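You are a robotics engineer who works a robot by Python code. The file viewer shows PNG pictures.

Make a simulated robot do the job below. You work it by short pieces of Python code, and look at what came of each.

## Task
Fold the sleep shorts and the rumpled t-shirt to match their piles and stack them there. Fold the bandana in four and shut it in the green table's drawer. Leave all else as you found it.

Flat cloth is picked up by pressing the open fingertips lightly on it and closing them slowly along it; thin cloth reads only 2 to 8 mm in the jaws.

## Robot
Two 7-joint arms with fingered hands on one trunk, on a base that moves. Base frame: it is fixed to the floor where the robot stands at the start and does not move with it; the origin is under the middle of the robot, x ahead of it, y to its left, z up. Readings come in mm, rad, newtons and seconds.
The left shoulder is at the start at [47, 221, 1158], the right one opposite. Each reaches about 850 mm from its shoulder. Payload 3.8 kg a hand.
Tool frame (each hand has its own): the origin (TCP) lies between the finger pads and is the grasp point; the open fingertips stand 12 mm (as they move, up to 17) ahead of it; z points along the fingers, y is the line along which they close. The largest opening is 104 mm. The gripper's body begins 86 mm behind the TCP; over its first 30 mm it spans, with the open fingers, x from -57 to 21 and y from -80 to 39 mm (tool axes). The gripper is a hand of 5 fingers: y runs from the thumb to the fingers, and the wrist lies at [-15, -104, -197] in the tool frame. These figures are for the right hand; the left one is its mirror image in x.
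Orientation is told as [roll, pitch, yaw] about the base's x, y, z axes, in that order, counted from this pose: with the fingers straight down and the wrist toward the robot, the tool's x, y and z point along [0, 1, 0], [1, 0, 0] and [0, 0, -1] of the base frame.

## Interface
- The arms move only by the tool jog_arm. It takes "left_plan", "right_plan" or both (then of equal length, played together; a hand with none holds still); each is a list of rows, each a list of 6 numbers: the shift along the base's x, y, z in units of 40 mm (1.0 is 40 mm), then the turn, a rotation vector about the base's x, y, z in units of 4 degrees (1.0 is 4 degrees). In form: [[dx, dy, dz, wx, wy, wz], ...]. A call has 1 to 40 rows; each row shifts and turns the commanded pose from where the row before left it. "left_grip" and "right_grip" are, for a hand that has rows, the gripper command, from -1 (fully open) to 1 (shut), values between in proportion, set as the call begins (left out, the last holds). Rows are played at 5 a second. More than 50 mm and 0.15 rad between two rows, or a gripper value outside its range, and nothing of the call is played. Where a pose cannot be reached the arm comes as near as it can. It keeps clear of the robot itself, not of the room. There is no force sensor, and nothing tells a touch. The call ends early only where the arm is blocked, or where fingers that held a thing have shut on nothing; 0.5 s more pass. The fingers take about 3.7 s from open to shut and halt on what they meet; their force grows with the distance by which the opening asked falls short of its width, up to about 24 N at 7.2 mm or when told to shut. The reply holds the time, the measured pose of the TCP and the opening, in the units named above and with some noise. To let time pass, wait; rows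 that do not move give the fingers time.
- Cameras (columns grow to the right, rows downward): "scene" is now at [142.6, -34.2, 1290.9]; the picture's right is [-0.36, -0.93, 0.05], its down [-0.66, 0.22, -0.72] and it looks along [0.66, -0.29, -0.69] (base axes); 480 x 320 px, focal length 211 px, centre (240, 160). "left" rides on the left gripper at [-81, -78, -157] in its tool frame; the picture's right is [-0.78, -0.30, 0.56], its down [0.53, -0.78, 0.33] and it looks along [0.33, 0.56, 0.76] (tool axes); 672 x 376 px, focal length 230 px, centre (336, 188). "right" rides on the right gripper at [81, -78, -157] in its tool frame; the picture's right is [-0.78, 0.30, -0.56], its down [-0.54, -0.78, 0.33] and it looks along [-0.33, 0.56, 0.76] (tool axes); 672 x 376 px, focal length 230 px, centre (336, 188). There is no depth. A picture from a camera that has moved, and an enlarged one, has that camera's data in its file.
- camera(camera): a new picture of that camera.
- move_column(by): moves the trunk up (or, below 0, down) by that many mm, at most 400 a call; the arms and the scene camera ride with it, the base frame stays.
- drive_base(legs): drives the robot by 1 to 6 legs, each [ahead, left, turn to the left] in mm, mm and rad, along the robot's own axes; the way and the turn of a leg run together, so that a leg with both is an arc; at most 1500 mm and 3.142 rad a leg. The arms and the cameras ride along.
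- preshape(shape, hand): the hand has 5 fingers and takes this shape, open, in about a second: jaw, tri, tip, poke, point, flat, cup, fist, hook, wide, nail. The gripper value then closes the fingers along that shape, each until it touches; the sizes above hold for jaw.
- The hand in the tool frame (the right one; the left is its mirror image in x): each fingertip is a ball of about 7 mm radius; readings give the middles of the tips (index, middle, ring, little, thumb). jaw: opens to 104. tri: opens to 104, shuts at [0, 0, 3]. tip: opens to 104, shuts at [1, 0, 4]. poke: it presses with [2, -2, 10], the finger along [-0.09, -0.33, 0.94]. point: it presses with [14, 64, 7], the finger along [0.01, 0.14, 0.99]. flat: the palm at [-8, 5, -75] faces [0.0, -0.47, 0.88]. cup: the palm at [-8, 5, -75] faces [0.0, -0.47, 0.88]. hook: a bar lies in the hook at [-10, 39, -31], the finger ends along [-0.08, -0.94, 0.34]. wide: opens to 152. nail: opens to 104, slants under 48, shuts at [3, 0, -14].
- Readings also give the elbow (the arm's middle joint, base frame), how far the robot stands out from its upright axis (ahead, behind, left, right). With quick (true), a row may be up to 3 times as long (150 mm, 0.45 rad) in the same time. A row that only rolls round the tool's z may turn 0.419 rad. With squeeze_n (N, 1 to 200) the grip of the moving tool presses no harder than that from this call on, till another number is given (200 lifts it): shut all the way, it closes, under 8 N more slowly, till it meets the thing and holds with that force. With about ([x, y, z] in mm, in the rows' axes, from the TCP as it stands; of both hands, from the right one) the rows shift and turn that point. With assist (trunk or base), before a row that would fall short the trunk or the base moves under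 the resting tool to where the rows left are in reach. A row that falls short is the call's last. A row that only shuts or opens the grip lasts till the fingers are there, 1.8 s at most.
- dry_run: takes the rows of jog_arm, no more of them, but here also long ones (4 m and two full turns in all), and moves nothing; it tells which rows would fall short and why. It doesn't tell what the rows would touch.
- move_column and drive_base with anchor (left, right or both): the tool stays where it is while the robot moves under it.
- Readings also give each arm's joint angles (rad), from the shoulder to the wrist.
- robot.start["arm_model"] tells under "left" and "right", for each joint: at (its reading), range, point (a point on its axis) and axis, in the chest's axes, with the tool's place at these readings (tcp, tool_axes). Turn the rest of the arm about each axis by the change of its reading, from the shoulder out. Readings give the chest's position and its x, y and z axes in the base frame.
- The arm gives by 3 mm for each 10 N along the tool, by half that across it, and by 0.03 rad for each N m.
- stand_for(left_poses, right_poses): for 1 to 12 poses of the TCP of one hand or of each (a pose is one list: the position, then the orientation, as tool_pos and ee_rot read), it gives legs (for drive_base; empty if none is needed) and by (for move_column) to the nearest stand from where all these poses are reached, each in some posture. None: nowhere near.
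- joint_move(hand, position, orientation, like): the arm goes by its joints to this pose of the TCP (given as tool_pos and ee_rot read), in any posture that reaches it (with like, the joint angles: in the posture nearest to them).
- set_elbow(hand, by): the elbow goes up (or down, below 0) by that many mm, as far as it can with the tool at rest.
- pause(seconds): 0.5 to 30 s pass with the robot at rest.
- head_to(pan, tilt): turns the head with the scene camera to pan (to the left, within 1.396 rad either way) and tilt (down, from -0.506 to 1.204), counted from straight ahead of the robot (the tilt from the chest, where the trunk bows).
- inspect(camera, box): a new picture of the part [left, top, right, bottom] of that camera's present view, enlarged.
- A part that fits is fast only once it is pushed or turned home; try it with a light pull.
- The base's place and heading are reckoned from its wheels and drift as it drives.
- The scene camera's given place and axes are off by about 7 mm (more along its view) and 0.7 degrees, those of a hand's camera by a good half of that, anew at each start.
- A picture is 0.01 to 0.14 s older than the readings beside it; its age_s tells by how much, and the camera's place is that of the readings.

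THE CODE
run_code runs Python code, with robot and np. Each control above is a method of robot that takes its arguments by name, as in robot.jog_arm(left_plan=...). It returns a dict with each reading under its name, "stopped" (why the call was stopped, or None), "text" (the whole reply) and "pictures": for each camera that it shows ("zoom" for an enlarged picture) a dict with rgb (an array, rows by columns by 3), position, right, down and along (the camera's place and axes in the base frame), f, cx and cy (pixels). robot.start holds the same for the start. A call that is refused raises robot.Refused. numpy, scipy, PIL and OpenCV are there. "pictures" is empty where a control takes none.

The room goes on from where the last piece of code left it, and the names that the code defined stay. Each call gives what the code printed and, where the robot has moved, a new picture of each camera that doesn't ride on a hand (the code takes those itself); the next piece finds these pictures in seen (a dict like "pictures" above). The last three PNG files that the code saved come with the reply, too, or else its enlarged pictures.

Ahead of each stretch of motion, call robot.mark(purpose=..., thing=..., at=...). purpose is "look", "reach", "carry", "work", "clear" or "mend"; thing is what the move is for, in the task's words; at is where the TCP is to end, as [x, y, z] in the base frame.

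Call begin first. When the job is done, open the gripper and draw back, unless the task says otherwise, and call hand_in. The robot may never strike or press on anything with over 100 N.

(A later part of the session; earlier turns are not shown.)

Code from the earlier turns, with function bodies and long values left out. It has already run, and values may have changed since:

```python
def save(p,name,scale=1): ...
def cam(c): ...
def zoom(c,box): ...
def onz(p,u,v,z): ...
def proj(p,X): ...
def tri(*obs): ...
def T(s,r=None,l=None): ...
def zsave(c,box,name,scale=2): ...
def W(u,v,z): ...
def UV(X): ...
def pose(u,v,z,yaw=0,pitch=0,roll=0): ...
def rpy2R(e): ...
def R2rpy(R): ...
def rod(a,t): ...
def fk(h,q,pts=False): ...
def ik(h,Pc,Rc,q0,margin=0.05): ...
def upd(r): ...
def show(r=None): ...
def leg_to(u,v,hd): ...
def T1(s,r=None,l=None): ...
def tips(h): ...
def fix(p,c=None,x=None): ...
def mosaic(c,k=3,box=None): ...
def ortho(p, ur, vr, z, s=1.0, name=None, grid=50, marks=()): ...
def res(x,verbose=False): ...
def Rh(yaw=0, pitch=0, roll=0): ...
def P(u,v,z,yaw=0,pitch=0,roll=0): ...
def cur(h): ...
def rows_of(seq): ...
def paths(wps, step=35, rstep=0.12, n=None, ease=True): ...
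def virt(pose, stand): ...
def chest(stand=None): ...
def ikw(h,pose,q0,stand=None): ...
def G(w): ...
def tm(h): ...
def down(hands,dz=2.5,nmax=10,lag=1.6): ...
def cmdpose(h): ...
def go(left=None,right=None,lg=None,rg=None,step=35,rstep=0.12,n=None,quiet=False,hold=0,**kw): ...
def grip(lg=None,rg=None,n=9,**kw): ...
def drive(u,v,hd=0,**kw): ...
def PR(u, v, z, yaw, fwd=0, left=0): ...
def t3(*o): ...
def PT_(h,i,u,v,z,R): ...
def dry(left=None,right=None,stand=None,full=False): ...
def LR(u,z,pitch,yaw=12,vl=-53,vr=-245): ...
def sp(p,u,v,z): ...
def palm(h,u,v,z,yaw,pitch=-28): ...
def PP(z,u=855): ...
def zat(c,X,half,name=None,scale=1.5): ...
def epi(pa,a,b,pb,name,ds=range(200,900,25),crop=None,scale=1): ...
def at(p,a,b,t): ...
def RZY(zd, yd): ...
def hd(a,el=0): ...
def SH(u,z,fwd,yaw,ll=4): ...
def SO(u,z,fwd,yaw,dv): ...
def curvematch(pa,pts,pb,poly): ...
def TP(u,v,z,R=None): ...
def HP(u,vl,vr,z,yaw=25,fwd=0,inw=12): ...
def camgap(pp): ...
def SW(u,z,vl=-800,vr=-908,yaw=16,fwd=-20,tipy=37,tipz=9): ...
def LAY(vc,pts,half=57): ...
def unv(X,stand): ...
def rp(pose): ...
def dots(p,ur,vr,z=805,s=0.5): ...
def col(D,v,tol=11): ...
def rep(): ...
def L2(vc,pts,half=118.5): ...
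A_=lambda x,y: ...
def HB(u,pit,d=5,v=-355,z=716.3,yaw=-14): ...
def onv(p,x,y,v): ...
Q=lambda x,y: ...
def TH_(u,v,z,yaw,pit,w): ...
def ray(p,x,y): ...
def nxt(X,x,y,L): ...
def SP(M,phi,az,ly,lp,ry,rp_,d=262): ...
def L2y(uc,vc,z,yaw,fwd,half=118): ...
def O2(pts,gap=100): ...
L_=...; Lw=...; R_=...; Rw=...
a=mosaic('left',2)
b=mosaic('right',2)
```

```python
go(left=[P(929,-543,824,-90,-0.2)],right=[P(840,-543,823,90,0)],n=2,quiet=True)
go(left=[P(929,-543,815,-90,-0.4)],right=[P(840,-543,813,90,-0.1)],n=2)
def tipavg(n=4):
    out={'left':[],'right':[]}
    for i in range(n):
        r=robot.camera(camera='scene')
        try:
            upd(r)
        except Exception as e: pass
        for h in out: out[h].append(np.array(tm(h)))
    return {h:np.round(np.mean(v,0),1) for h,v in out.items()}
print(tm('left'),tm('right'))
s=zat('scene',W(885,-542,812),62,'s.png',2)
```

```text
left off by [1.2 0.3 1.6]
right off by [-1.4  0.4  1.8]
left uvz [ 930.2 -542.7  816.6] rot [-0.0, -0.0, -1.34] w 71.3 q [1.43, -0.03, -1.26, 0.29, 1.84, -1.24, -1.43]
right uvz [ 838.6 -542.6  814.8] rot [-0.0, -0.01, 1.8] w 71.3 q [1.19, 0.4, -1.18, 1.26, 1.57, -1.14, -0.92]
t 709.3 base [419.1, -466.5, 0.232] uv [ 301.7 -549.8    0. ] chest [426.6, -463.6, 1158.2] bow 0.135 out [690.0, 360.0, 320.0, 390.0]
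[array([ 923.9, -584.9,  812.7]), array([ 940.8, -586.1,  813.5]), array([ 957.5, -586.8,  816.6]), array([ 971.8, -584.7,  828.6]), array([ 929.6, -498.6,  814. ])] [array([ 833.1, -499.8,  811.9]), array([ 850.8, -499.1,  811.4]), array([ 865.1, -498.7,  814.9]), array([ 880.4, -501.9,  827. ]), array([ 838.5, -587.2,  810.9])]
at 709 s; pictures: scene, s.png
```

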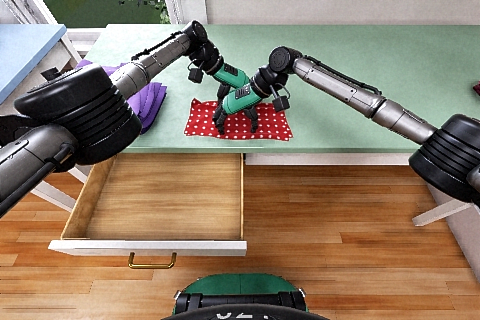

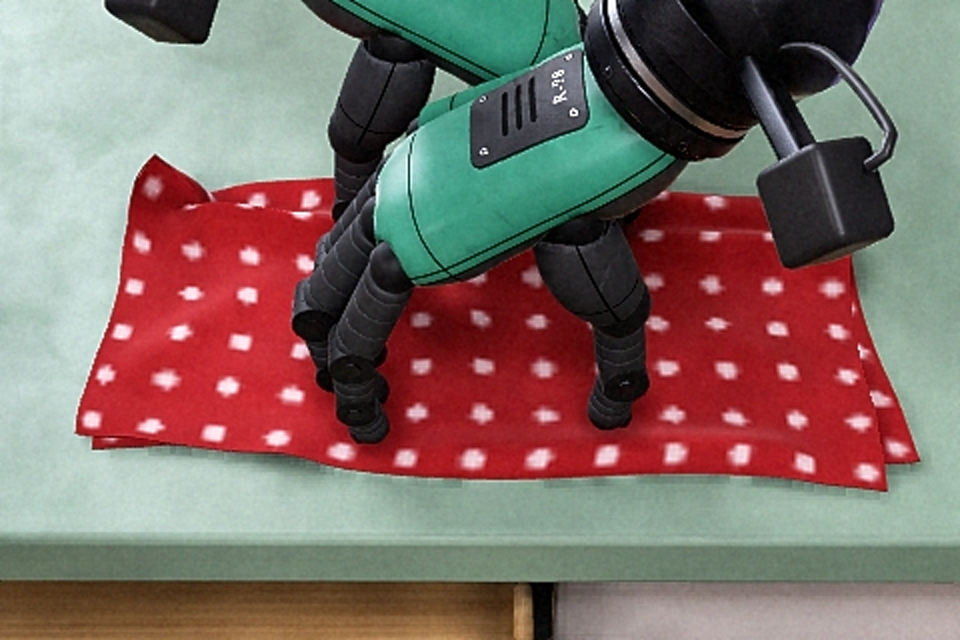

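```python
go(left=[P(928.5,-543,812.8,-90,-0.9)],right=[P(840,-543,810.8,90,0.0)],n=2)
print(tm('left'),tm('right'))
robot.mark(purpose='work',thing='bandana',at=list(W(840,-543,814)))
grip(G(48),G(48),n=7,squeeze_n=7)
show();print(tm('left'),tm('right'))
s=zat('scene',W(885,-542,812),62,'s.png',2)
b=zat('right',W(835,-542,812),190,'r.png')
m=mosaic('scene',4,[120,60,400,300])
ortho(m,(740,1040),(-750,-310),805,0.5,'o.png')
```

```text
left off by [ 0.4 -0.5  2.8]
right off by [-1.2  1.2  4. ]
left uvz [ 928.9 -543.5  815.6] rot [0.0, -0.01, -1.34] w 71.3 q [1.41, -0.04, -1.19, 0.28, 1.78, -1.25, -1.44]
right uvz [ 838.8 -541.8  814.8] rot [-0.0, -0.01, 1.8] w 70.8 q [1.18, 0.39, -1.18, 1.25, 1.57, -1.13, -0.92]
t 710.2 base [419.1, -466.4, 0.232] uv [ 301.7 -549.7    0. ] chest [425.6, -464.1, 1159.5] bow 0.132 out [690.0, 360.0, 320.0, 390.0]
[array([ 922.6, -585.7,  812.2]), array([ 939.5, -586.9,  813. ]), array([ 956.2, -587.6,  816.1]), array([ 970.5, -585.4,  828.2]), array([ 929.5, -498.6,  811.7])] [array([ 833.3, -499. ,  812.1]), array([ 850.1, -500.2,  811.2]), array([ 865.3, -498. ,  815.1]), array([ 880.5, -501.2,  827.3]), array([ 838.7, -586.4,  810.8])]
widths 35.0 37.0
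left uvz [ 928.5 -544.2  815.9] rot [-0.0, -0.01, -1.34] w 35.0 q [1.41, -0.04, -1.19, 0.28, 1.78, -1.25, -1.44]
right uvz [ 838.5 -541.2  814.6] rot [-0.0, -0.01, 1.8] w 37.0 q [1.19, 0.39, -1.18, 1.25, 1.57, -1.13, -0.92]
t 712.5 base [419.1, -466.4, 0.232] uv [ 301.7 -549.7    0. ] chest [425.6, -463.7, 1159.4] bow 0.132 out [690.0, 360.0, 320.0, 390.0]
[array([ 922.2, -569.6,  812.5]), array([ 938.3, -569. ,  811.9]), array([ 955.7, -564.4,  816.3]), array([ 970.8, -565.7,  828.5]), array([ 928.9, -520.8,  812.2])] [array([ 832.5, -515. ,  810.5]), array([ 849.4, -515.3,  810.6]), array([ 865.9, -519.4,  815. ]), array([ 881.2, -519.3,  827.1]), array([ 837.4, -565.5,  811.3])]
at 712 s; pictures: scene, s.png, r.png, o.png
```

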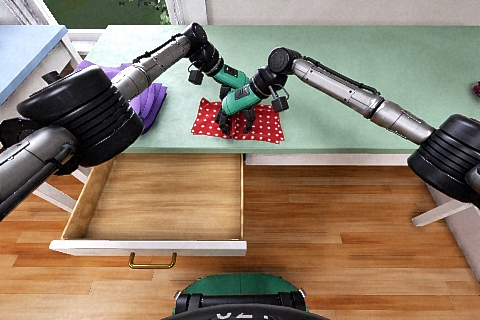

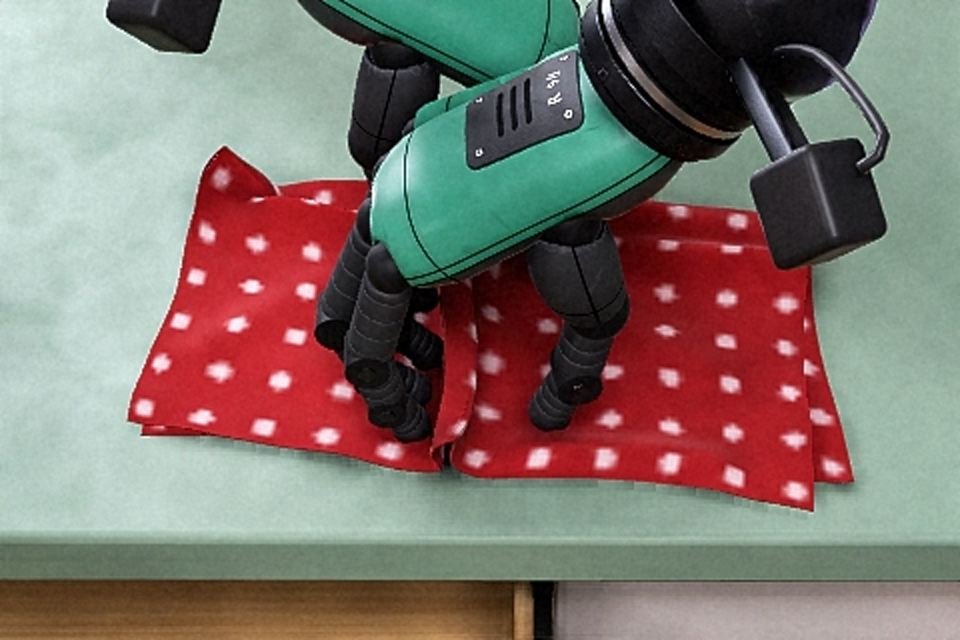

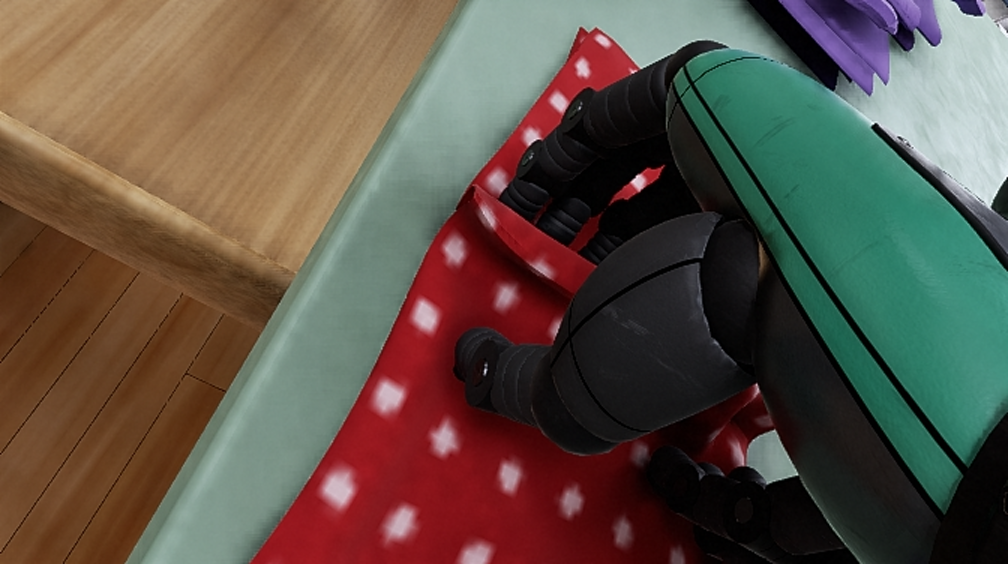

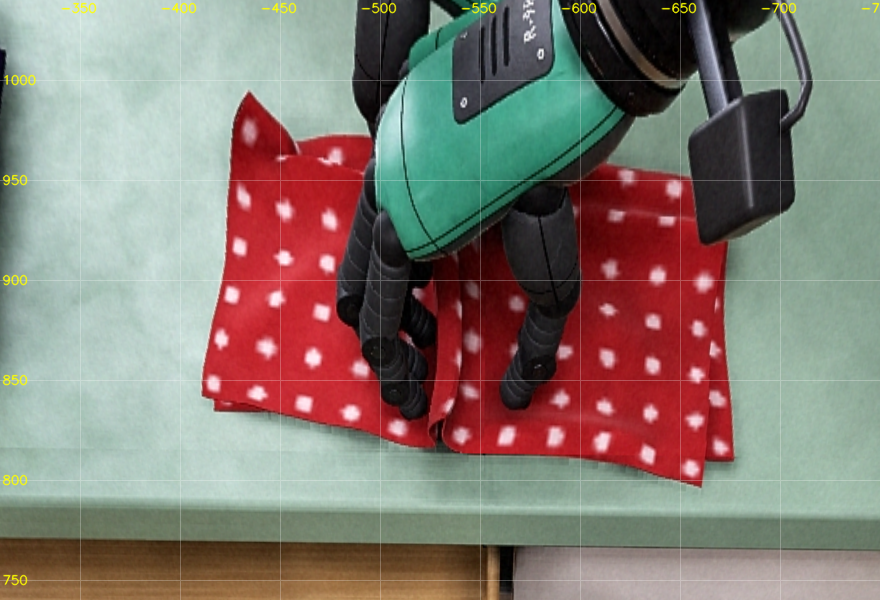

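```python
grip(1,1,n=10,squeeze_n=7)
grip(1,1,n=3,squeeze_n=20)
show();print(tm('left'),tm('right'))
s=zat('scene',W(850,-542,812),45,'s.png',2)
b=zat('right',W(835,-542,812),150,'r.png')
m=mosaic('scene',4,[120,60,400,300])
ortho(m,(740,1040),(-750,-310),805,0.5,'o.png')
```

```text
widths 14.0 12.9
widths 5.3 6.7
left uvz [ 929.  -543.1  815.8] rot [-0.0, -0.01, -1.34] w 5.3 q [1.41, -0.04, -1.19, 0.28, 1.78, -1.25, -1.44]
right uvz [ 838.8 -541.8  814.5] rot [-0.0, -0.01, 1.8] w 6.7 q [1.18, 0.39, -1.18, 1.25, 1.57, -1.13, -0.92]
t 716.4 base [419.2, -466.5, 0.232] uv [ 301.8 -549.8    0. ] chest [425.9, -463.8, 1159.4] bow 0.133 out [690.0, 360.0, 320.0, 390.0]
[array([ 922. , -552.2,  811.9]), array([ 938.8, -552.2,  812.9]), array([ 955.8, -549.2,  816.1]), array([ 971.1, -549.3,  827.7]), array([ 928.7, -537.9,  814.8])] [array([ 832.7, -531.5,  811.9]), array([ 849.2, -532. ,  811.1]), array([ 866.4, -536.2,  813.1]), array([ 881.8, -533.9,  826.5]), array([ 837.9, -547. ,  813.4])]
at 716 s; pictures: scene, s.png, r.png, o.png
```

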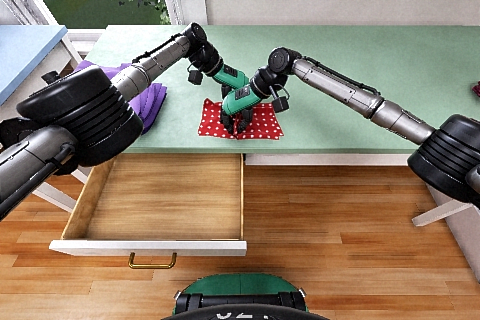

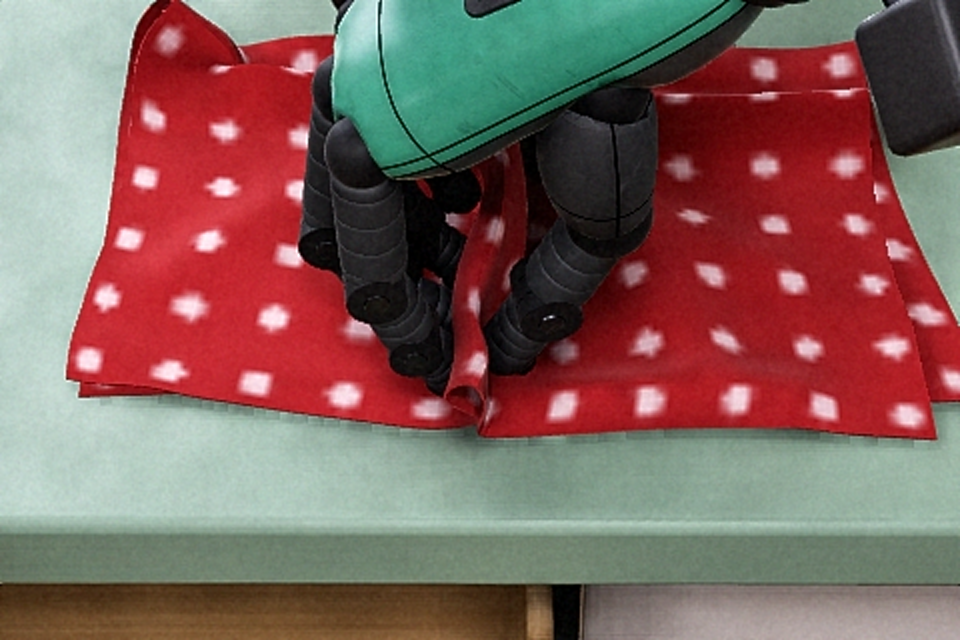

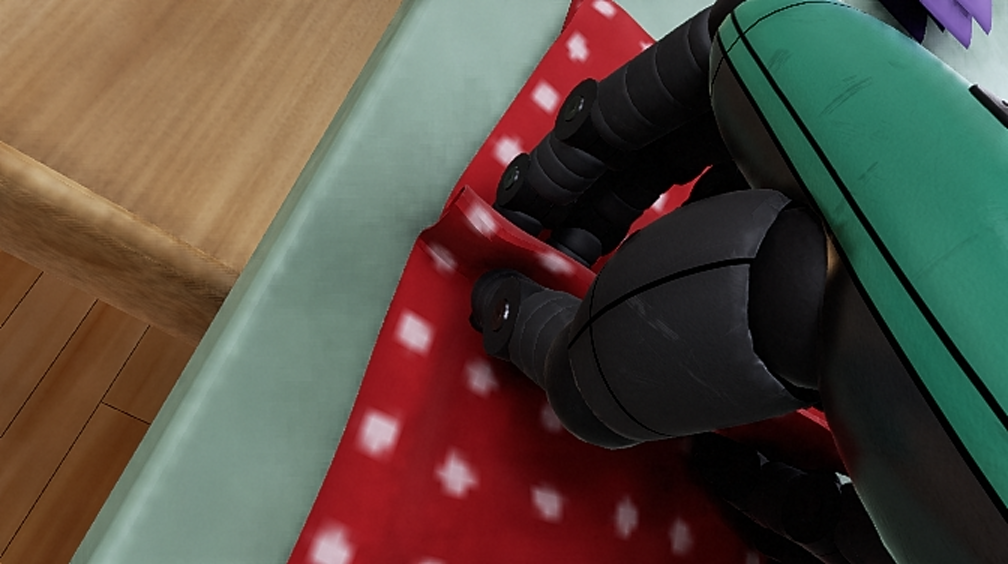

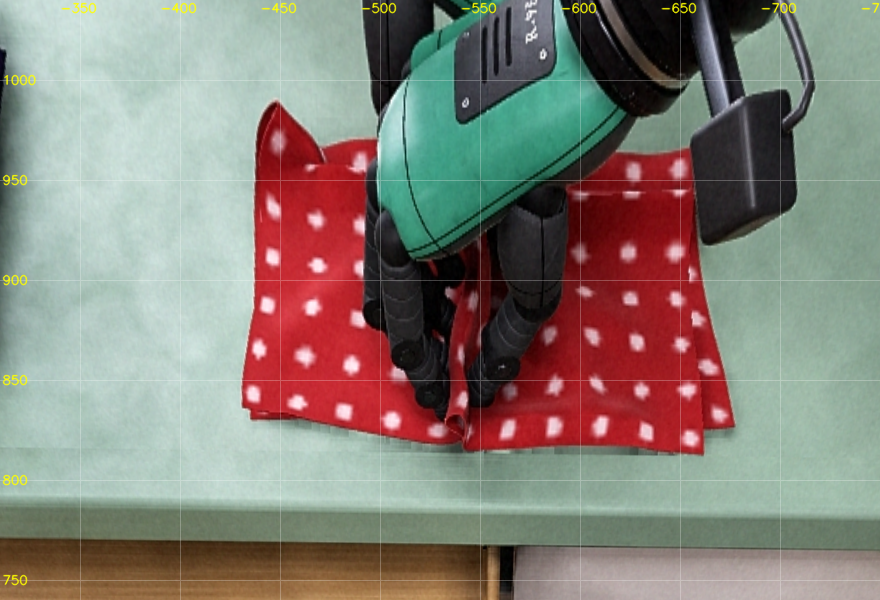

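```python
robot.mark(purpose='work',thing='bandana',at=list(W(838,-542,860)))
go(left=[P(927,-543,860,-90,0)],right=[P(838.5,-542,859,90,0)],step=9)
print(tm('left'),tm('right'))
s=zat('scene',W(850,-542,830),50,'s.png',2)
b=zat('right',W(835,-542,835),190,'r.png')
a=zat('left',W(880,-500,830),250,'l.png')
```

```text
left uvz [ 928.2 -543.4  861.3] rot [-0.0, -0.0, -1.34] w 4.4 q [1.44, 0.09, -1.19, 0.56, 1.74, -1.28, -1.25]
right uvz [ 837.7 -541.9  859.8] rot [0.0, -0.0, 1.8] w 5.1 q [1.24, 0.42, -1.15, 1.32, 1.58, -1.2, -0.84]
t 718.3 base [419.1, -466.4, 0.232] uv [ 301.7 -549.7    0. ] chest [426.8, -463.4, 1159.4] bow 0.134 out [690.0, 360.0, 320.0, 390.0]
[array([ 922.7, -552.8,  857.5]), array([ 939.2, -551.5,  858.9]), array([ 955.6, -546.8,  862. ]), array([ 969.6, -549.3,  873.4]), array([ 927.9, -538.2,  860.4])] [array([ 831.9, -531.9,  856.2]), array([ 847.8, -533.1,  857.2]), array([ 865.8, -537.3,  858.6]), array([ 880.8, -536.7,  871.9]), array([ 835.7, -545.7,  858.4])]
at 718 s; pictures: scene, s.png, r.png, l.png
```

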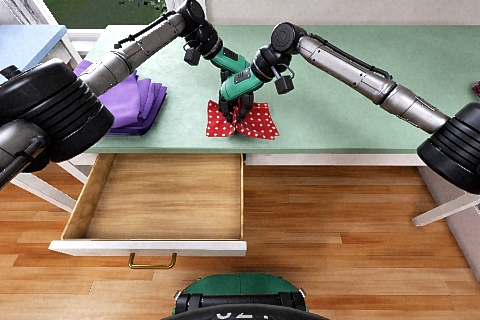

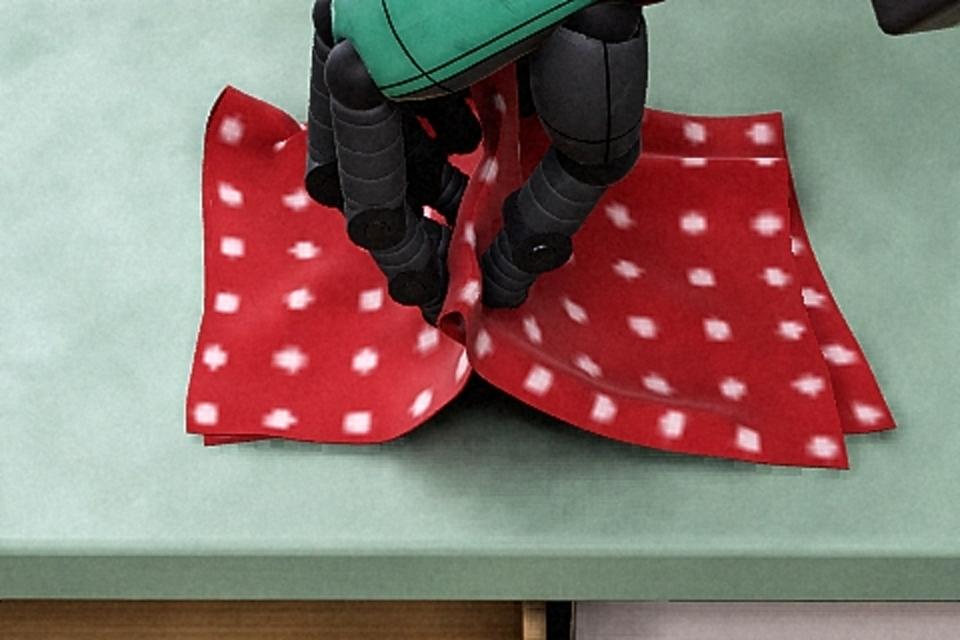

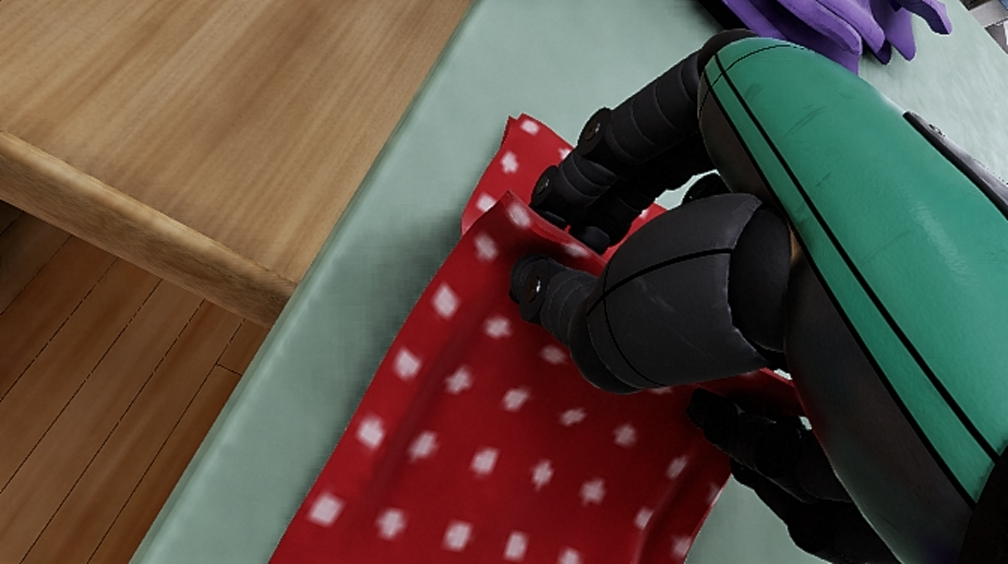

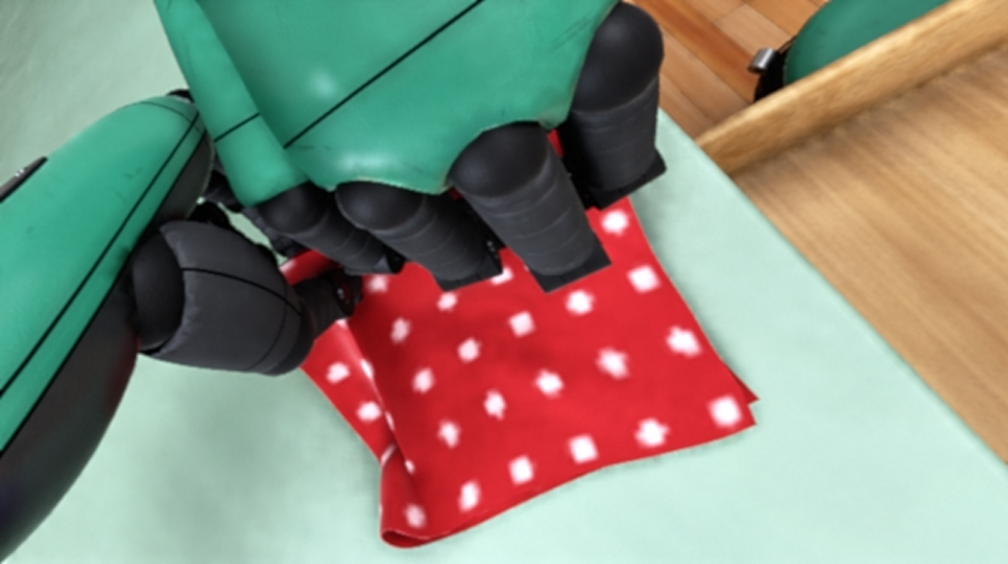

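```python
carry=[(832,-545,925,0),(800,-555,955,0),(700,-585,955,0),(622,-600,935,0)]
for nm,lay in(('A',[(620,-605,865,0),(620,-555,845,-5),(620,-500,822,-10),(620,-450,775,-16),(620,-400,730,-22),(620,-345,709,-26)]),
              ('B',[(620,-605,865,0),(620,-555,845,-5),(620,-500,822,-10),(620,-450,775,-16),(620,-400,730,-22),(620,-365,709,-24)])):
    L_,R_=O2(carry+lay,89.5);print(nm);ok=dry(left=L_,right=R_)
L_,R_=O2(carry,89.5)
if dry(left=L_,right=R_):
    robot.mark(purpose='carry',thing='bandana',at=list(W(622,-600,935)))
    go(left=L_,right=R_,step=20)
    s=zat('scene',W(660,-600,880),70,'s.png',2)
    b=zat('right',W(640,-600,880),230,'r.png')
    a=zat('left',W(680,-590,880),250,'l.png')
```

```text
A
every row is in reach
B
every row is in reach
every row is in reach
right off by [-1.6  0.4  1.4]
left uvz [ 711.8 -600.2  935.8] rot [-0.0, -0.0, -1.34] w 4.4 q [1.43, 0.57, -1.33, 1.88, 1.58, -1.1, -0.34]
right uvz [ 620.4 -599.6  936.4] rot [0.0, -0.0, 1.8] w 5.1 q [1.13, 1.0, -1.06, 2.35, 1.57, -1.17, -0.33]
t 722.2 base [419.1, -466.4, 0.232] uv [ 301.7 -549.7    0. ] chest [426.6, -463.5, 1159.3] bow 0.134 out [470.0, 360.0, 420.0, 520.0]
at 723 s; pictures: scene, s.png, r.png, l.png
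```

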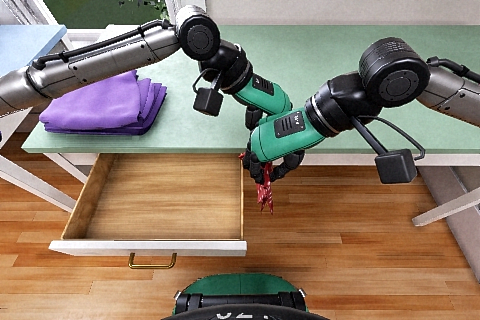

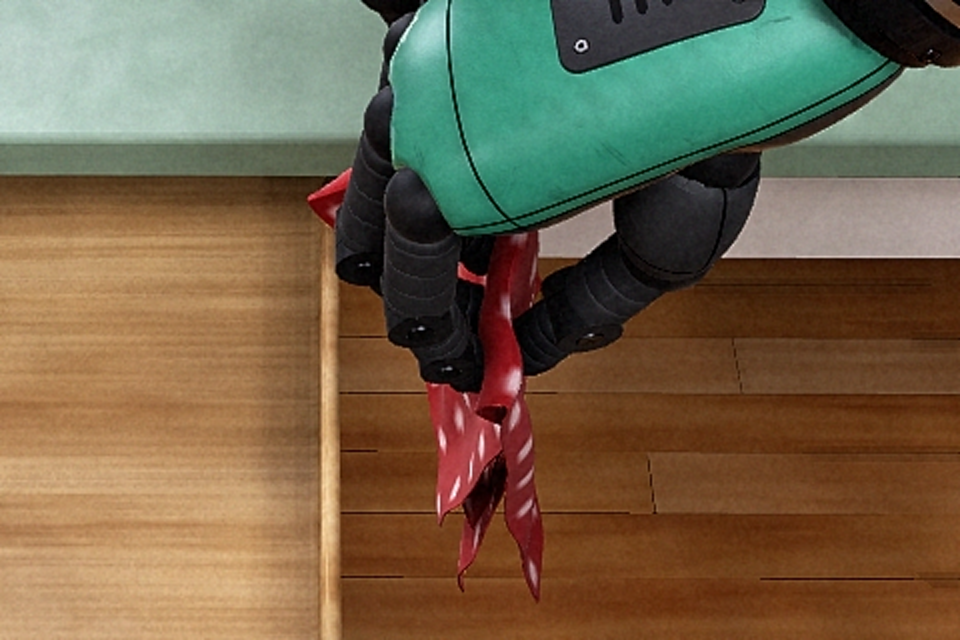

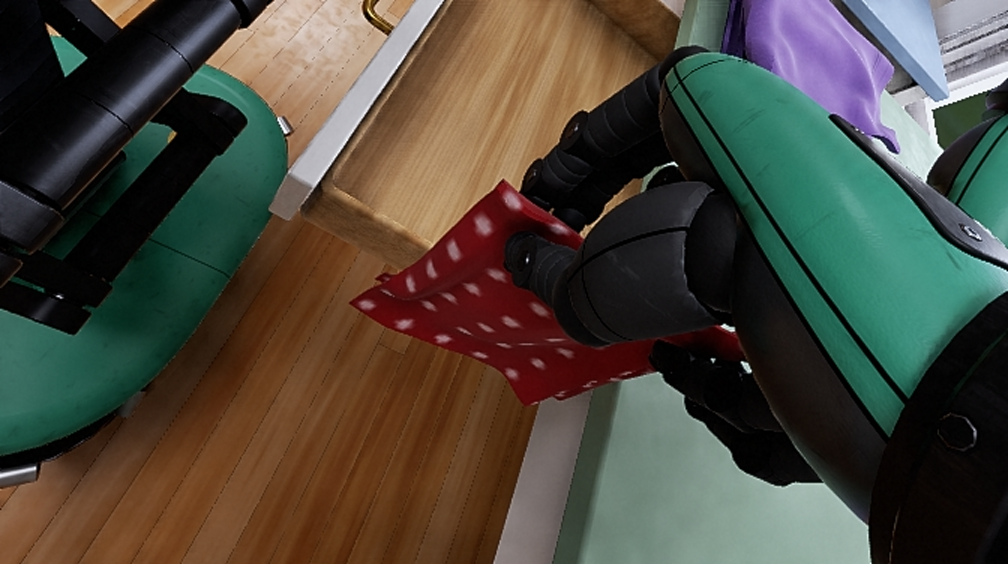

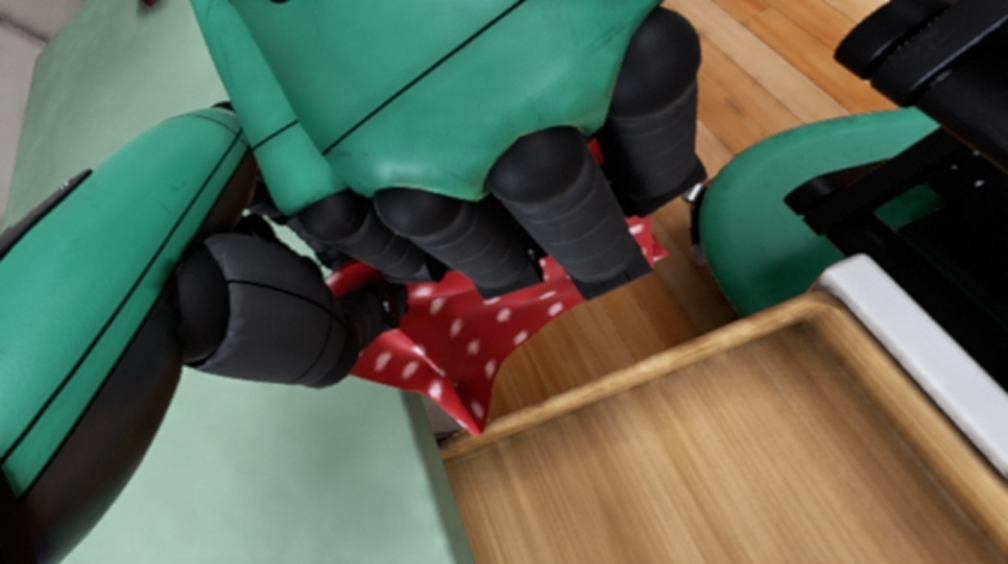

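```python
print('near R half',t3((s,538,602),(b,349,303)))
print('near mid',t3((s,462,591),(b,376,278)))
print('horn',t3((s,307,200),(a,478,435)))
print('near L',t3((s,442,526),(a,667,254)), t3((s,442,526),(a,653,215)), t3((s,462,591),(a,653,215)),t3((s,462,591),(a,667,254)))
print('far R',UV(onv(b,523,405,-605)) if 1 else 0, UV(onv(b,560,400,-605)))
print('drawer corner',UV(onz(b,300,205,756)),UV(onz(a,818,292,756)),UV(onz(a,443,450,756)))
```

```text
near R half (array([ 593.2, -621.4,  809.8]), array([7.9, 4.9]))
near mid (array([ 603.6, -599. ,  791.3]), array([7., 4.]))
horn (array([ 746.7, -544.9,  817.5]), array([7.6, 5.7]))
near L (array([ 614.2, -586.1,  825.2]), array([11.9,  8.7])) (array([ 608.2, -591.2,  849.1]), array([13.4,  9.9])) (array([ 603.2, -602.2,  808.1]), array([19.1, 13. ])) (array([ 610.2, -597.1,  775.9]), array([8.6, 5.8]))
far R [ 653.3 -774.3  642.8] [ 631.4 -769.2  732.2]
drawer corner [ 544.2 -571.7  756. ] [ 560.2 -547.8  756. ] [ 800.  -547.3  756. ]
at 723 s; pictures: none, as the robot has not moved
```

```python
lay=[(627,-632,895,0),(627,-630,852,0),(627,-560,834,-5),(627,-505,814,-10),(627,-455,778,-16)]
lay2=[(627,-405,735,-22),(627,-370,716,-25),(627,-345,711,-26)]
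L_,R_=O2(lay+lay2,89.5)
if dry(left=L_,right=R_):
    robot.mark(purpose='carry',thing='bandana',at=list(W(627,-345,711)))
    go(left=L_,right=R_,step=20)
    s=zat('scene',W(670,-400,700),60,'s.png',2)
    b=zat('right',W(660,-410,700),230,'r.png')
    a=zat('left',W(690,-370,700),250,'l.png')
    print(tm('left'),tm('right'))
```

```text
every row is in reach
left uvz [ 716.8 -344.8  711.7] rot [0.0, -0.45, -1.34] w 4.4 q [0.69, 1.0, -1.08, 1.37, 2.4, -1.08, -1.9]
right uvz [ 625.4 -344.2  711.4] rot [0.0, 0.45, 1.8] w 5.1 q [1.06, -0.24, -1.56, 1.15, 0.96, -1.27, -0.15]
t 728.0 base [419.1, -466.5, 0.232] uv [ 301.7 -549.8    0. ] chest [426.7, -463.2, 1158.8] bow 0.134 out [480.0, 360.0, 520.0, 310.0]
[array([ 711.2, -354.9,  712.4]), array([ 727.8, -353.9,  713.2]), array([ 744.2, -347.6,  713.9]), array([ 758.1, -344.9,  725.2]), array([ 716.5, -340.5,  708.6])] [array([ 619.6, -336.8,  703.8]), array([ 635.5, -337.4,  705.2]), array([ 653.5, -340.6,  708.2]), array([ 668.5, -334.3,  719.9]), array([ 624.7, -349.2,  712.6])]
at 728 s; pictures: scene, s.png, r.png, l.png
```

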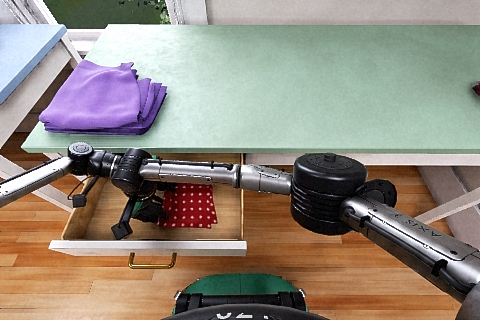

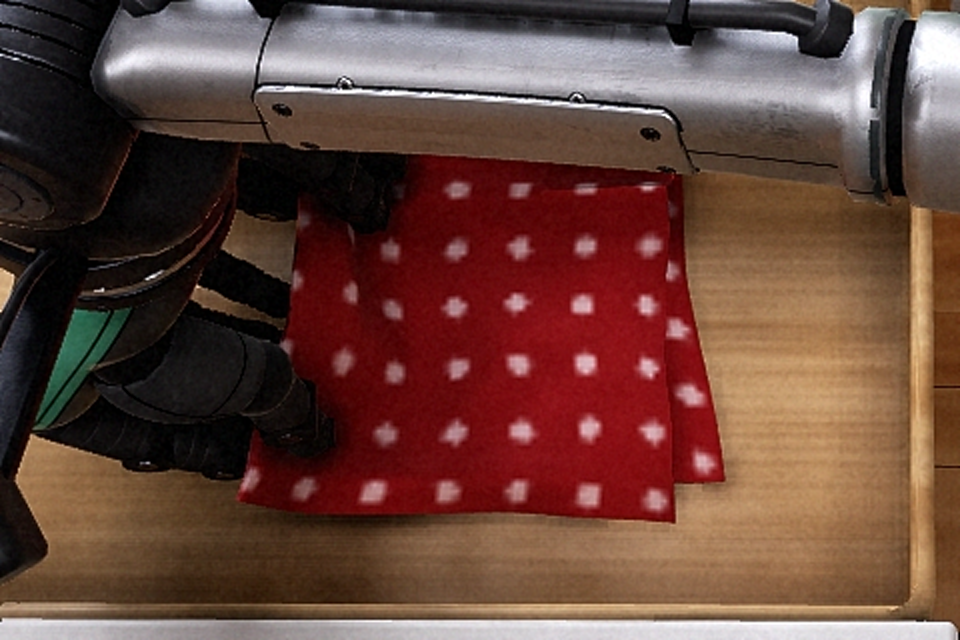

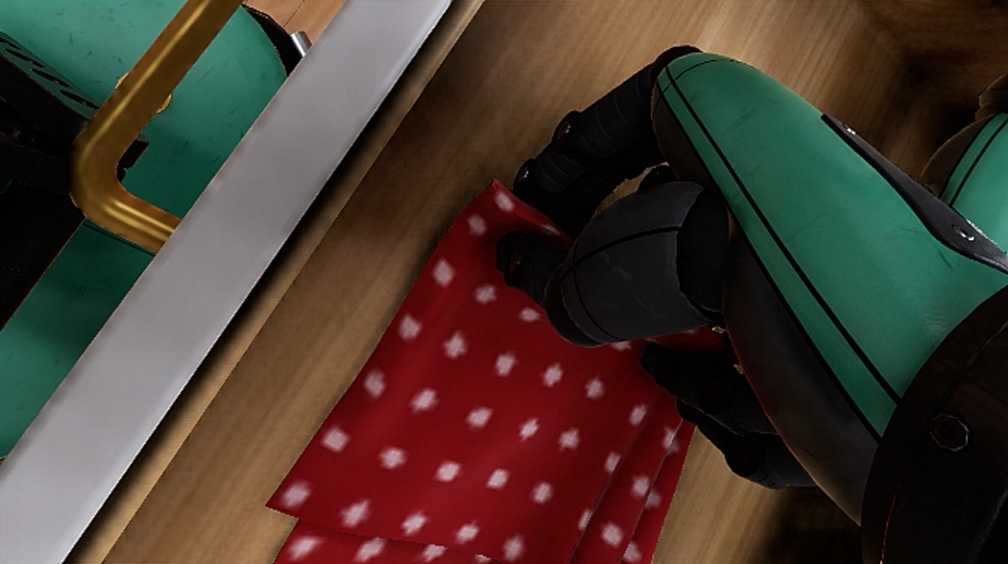

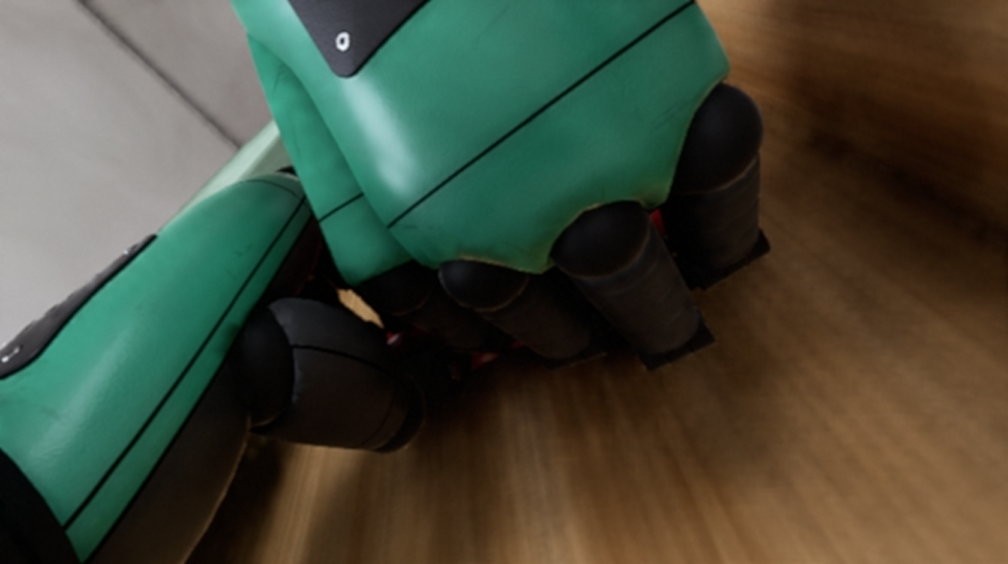

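```python
rel=[(627,-337,711,-20),(627,-324,709,-11)]
out=[(627,-308,716,-8),(627,-300,760,-4),(622,-305,830,0)]
L_,R_=O2(rel+out,89.5)
if dry(left=L_,right=R_):
    robot.mark(purpose='clear',thing='bandana',at=list(W(622,-305,830)))
    go(left=L_[:2],right=R_[:2],lg=G(42),rg=G(42),n=4,quiet=True)
    s=zat('scene',W(670,-380,700),60,'s0.png',2)
    go(left=L_[2:],right=R_[2:],step=18)
    s=zat('scene',W(670,-400,700),60,'s.png',2)
    b=zat('right',W(680,-400,700),230,'r.png')
```

```text
every row is in reach
left uvz [ 711.7 -304.9  831.1] rot [-0.0, 0.0, -1.34] w 40.2 q [0.99, 1.28, -1.12, 1.87, 1.92, -1.1, -1.21]
right uvz [ 620.7 -304.8  831. ] rot [-0.0, 0.0, 1.8] w 43.2 q [1.19, -0.01, -1.48, 1.6, 1.06, -1.02, -0.01]
t 731.4 base [419.1, -466.4, 0.232] uv [ 301.7 -549.7    0. ] chest [426.6, -463.3, 1158.8] bow 0.134 out [470.0, 360.0, 560.0, 310.0]
at 731 s; pictures: scene, s0.png, s.png, r.png
```

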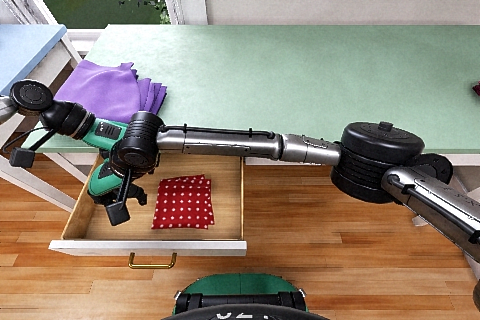

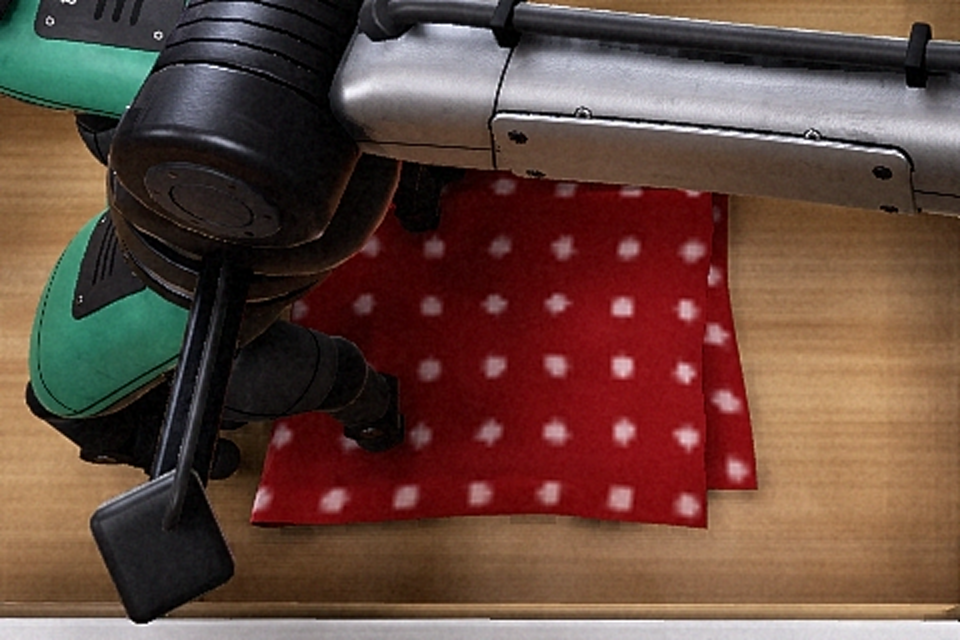

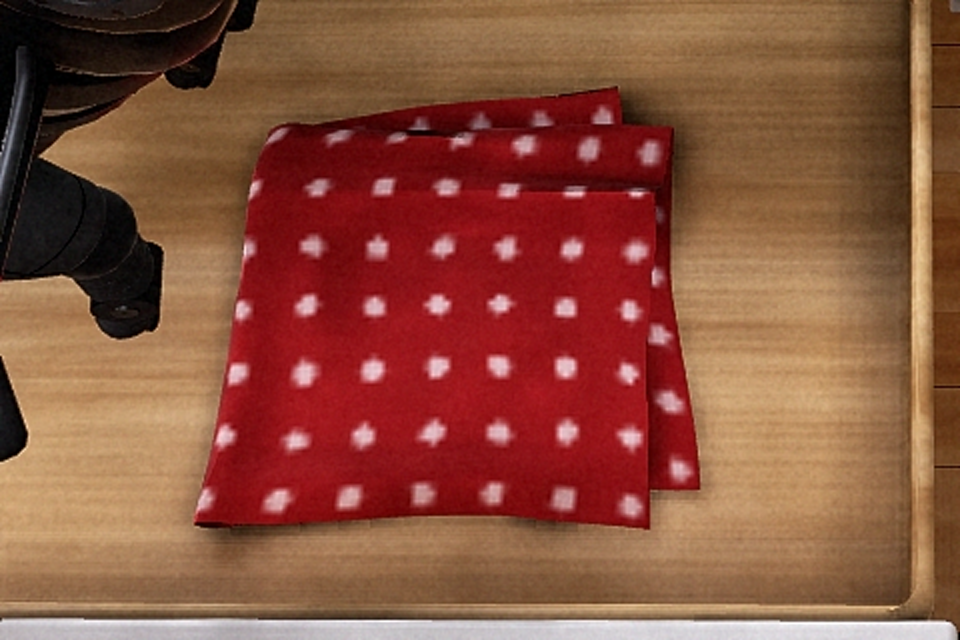

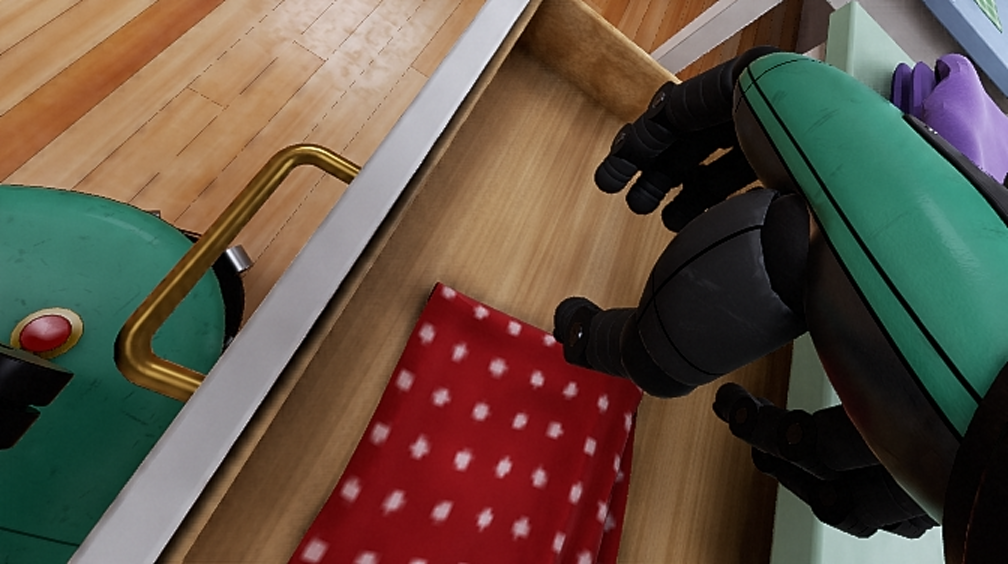

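```python
ortho(s,(560,820),(-560,-260),692,0.35,'o.png',grid=20)
b2=zat('right',W(700,-450,700),150,'r.png')
b3=mosaic('right',2);ortho(b3,(560,820),(-560,-260),692,0.35,'o2.png',grid=20)
```

```text
at 731 s; pictures: o.png, r.png, o2.png
```

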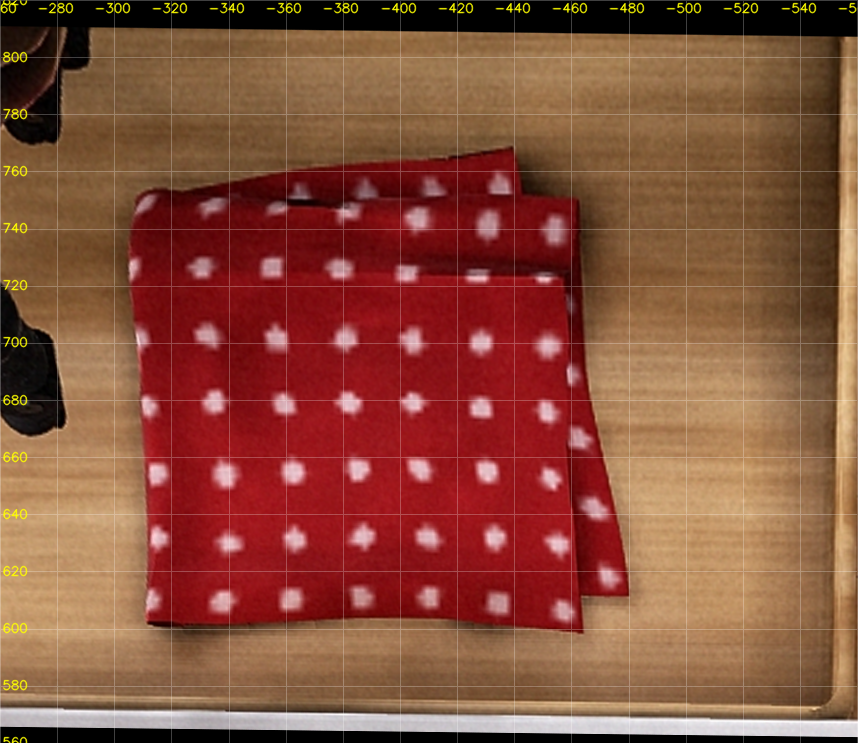

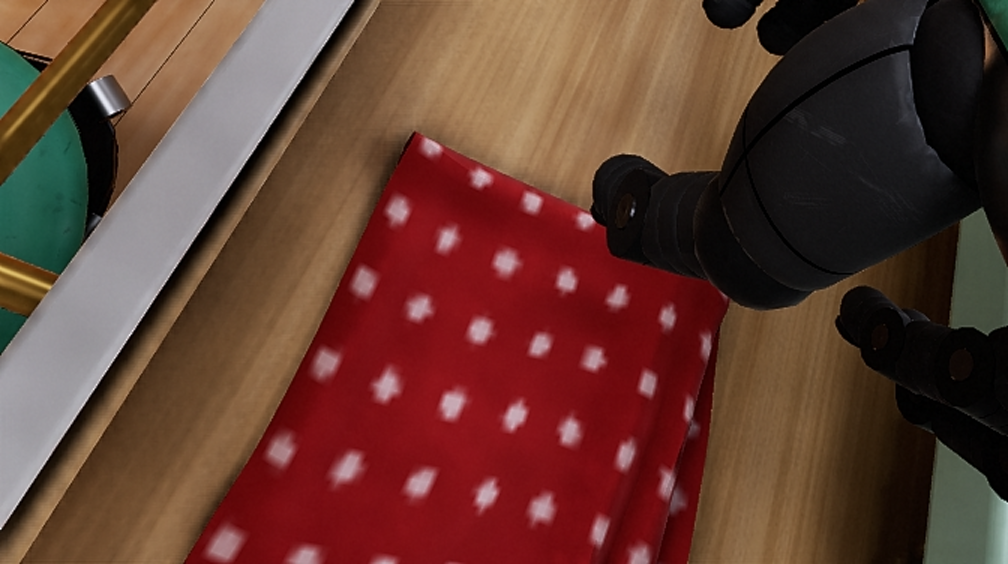

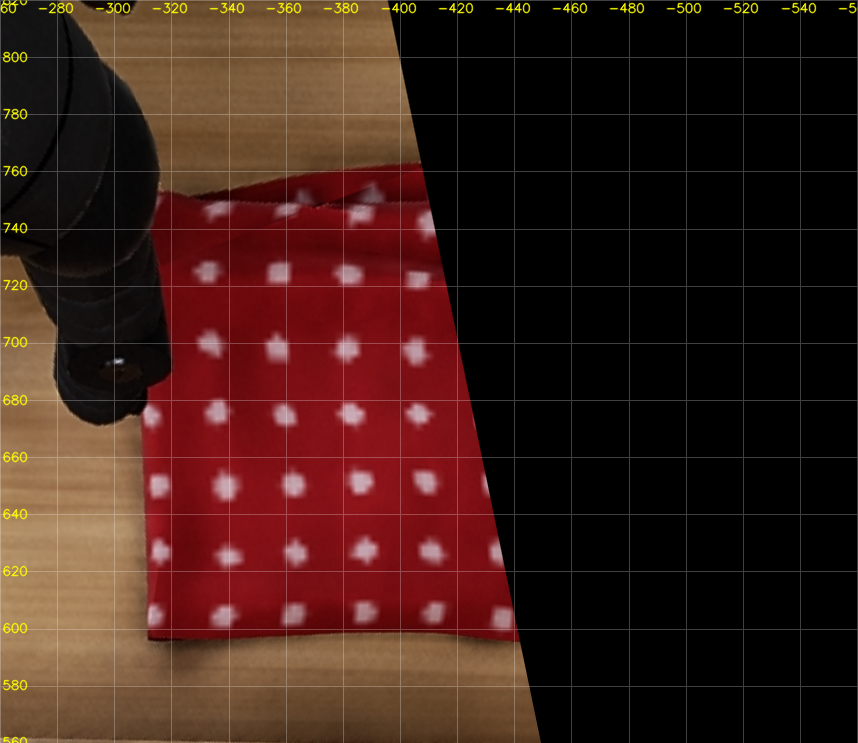

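```python
Lw=[P(700,-290,845,-80,-8),P(620,-290,850,-50,-35),P(500,-322,800,-22,-58),HB(518,-62,d=-42)]
Rw=[P(620,-440,865,80,0),P(630,-600,890,55,-8),P(640,-730,905,28,-16),P(645,-790,910,12,-20)]
push=[HB(518,-62),HB(600,-66),HB(700,-72),HB(790,-77)]
print(UV(onz(b,200,258,716)),UV(onz(b,150,312,716)))
if dry(left=Lw+push,right=Rw):
    robot.mark(purpose='reach',thing="green table's drawer",at=list(HB(518,-62)[0]))
    go(left=Lw,right=Rw,lg=G(40),step=30)
    a=zat('left',W(520,-345,716),220,'l.png')
    s=zat('scene',W(540,-345,716),70,'s.png',2)
    print(tm('left'))
```

```text
[ 497.8 -351.7  716. ] [ 496.4 -376.1  716. ]
right hand would fall short: row 2, 3, 4, 5, 6, 7, 8 (row 2: joint 4 at its end (1 is at the shoulder); short by 19.0 mm and 0.052 rad; the last pose is in reach with the trunk moved by 100.0 mm; with assist the robot looks for a place from which the rows are in reach)
at 731 s; pictures: scene
```

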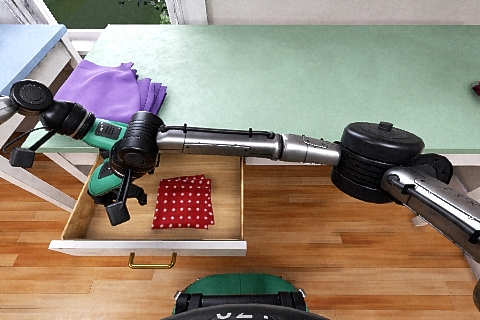

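```python
s=zat('scene',W(520,-345,716),45,'s.png',2)
b=zat('right',W(520,-345,716),140,'r.png')
ortho(s,(460,620),(-460,-240),716,0.3,'o.png',grid=20)
```

```text
at 731 s; pictures: s.png, r.png, o.png
```

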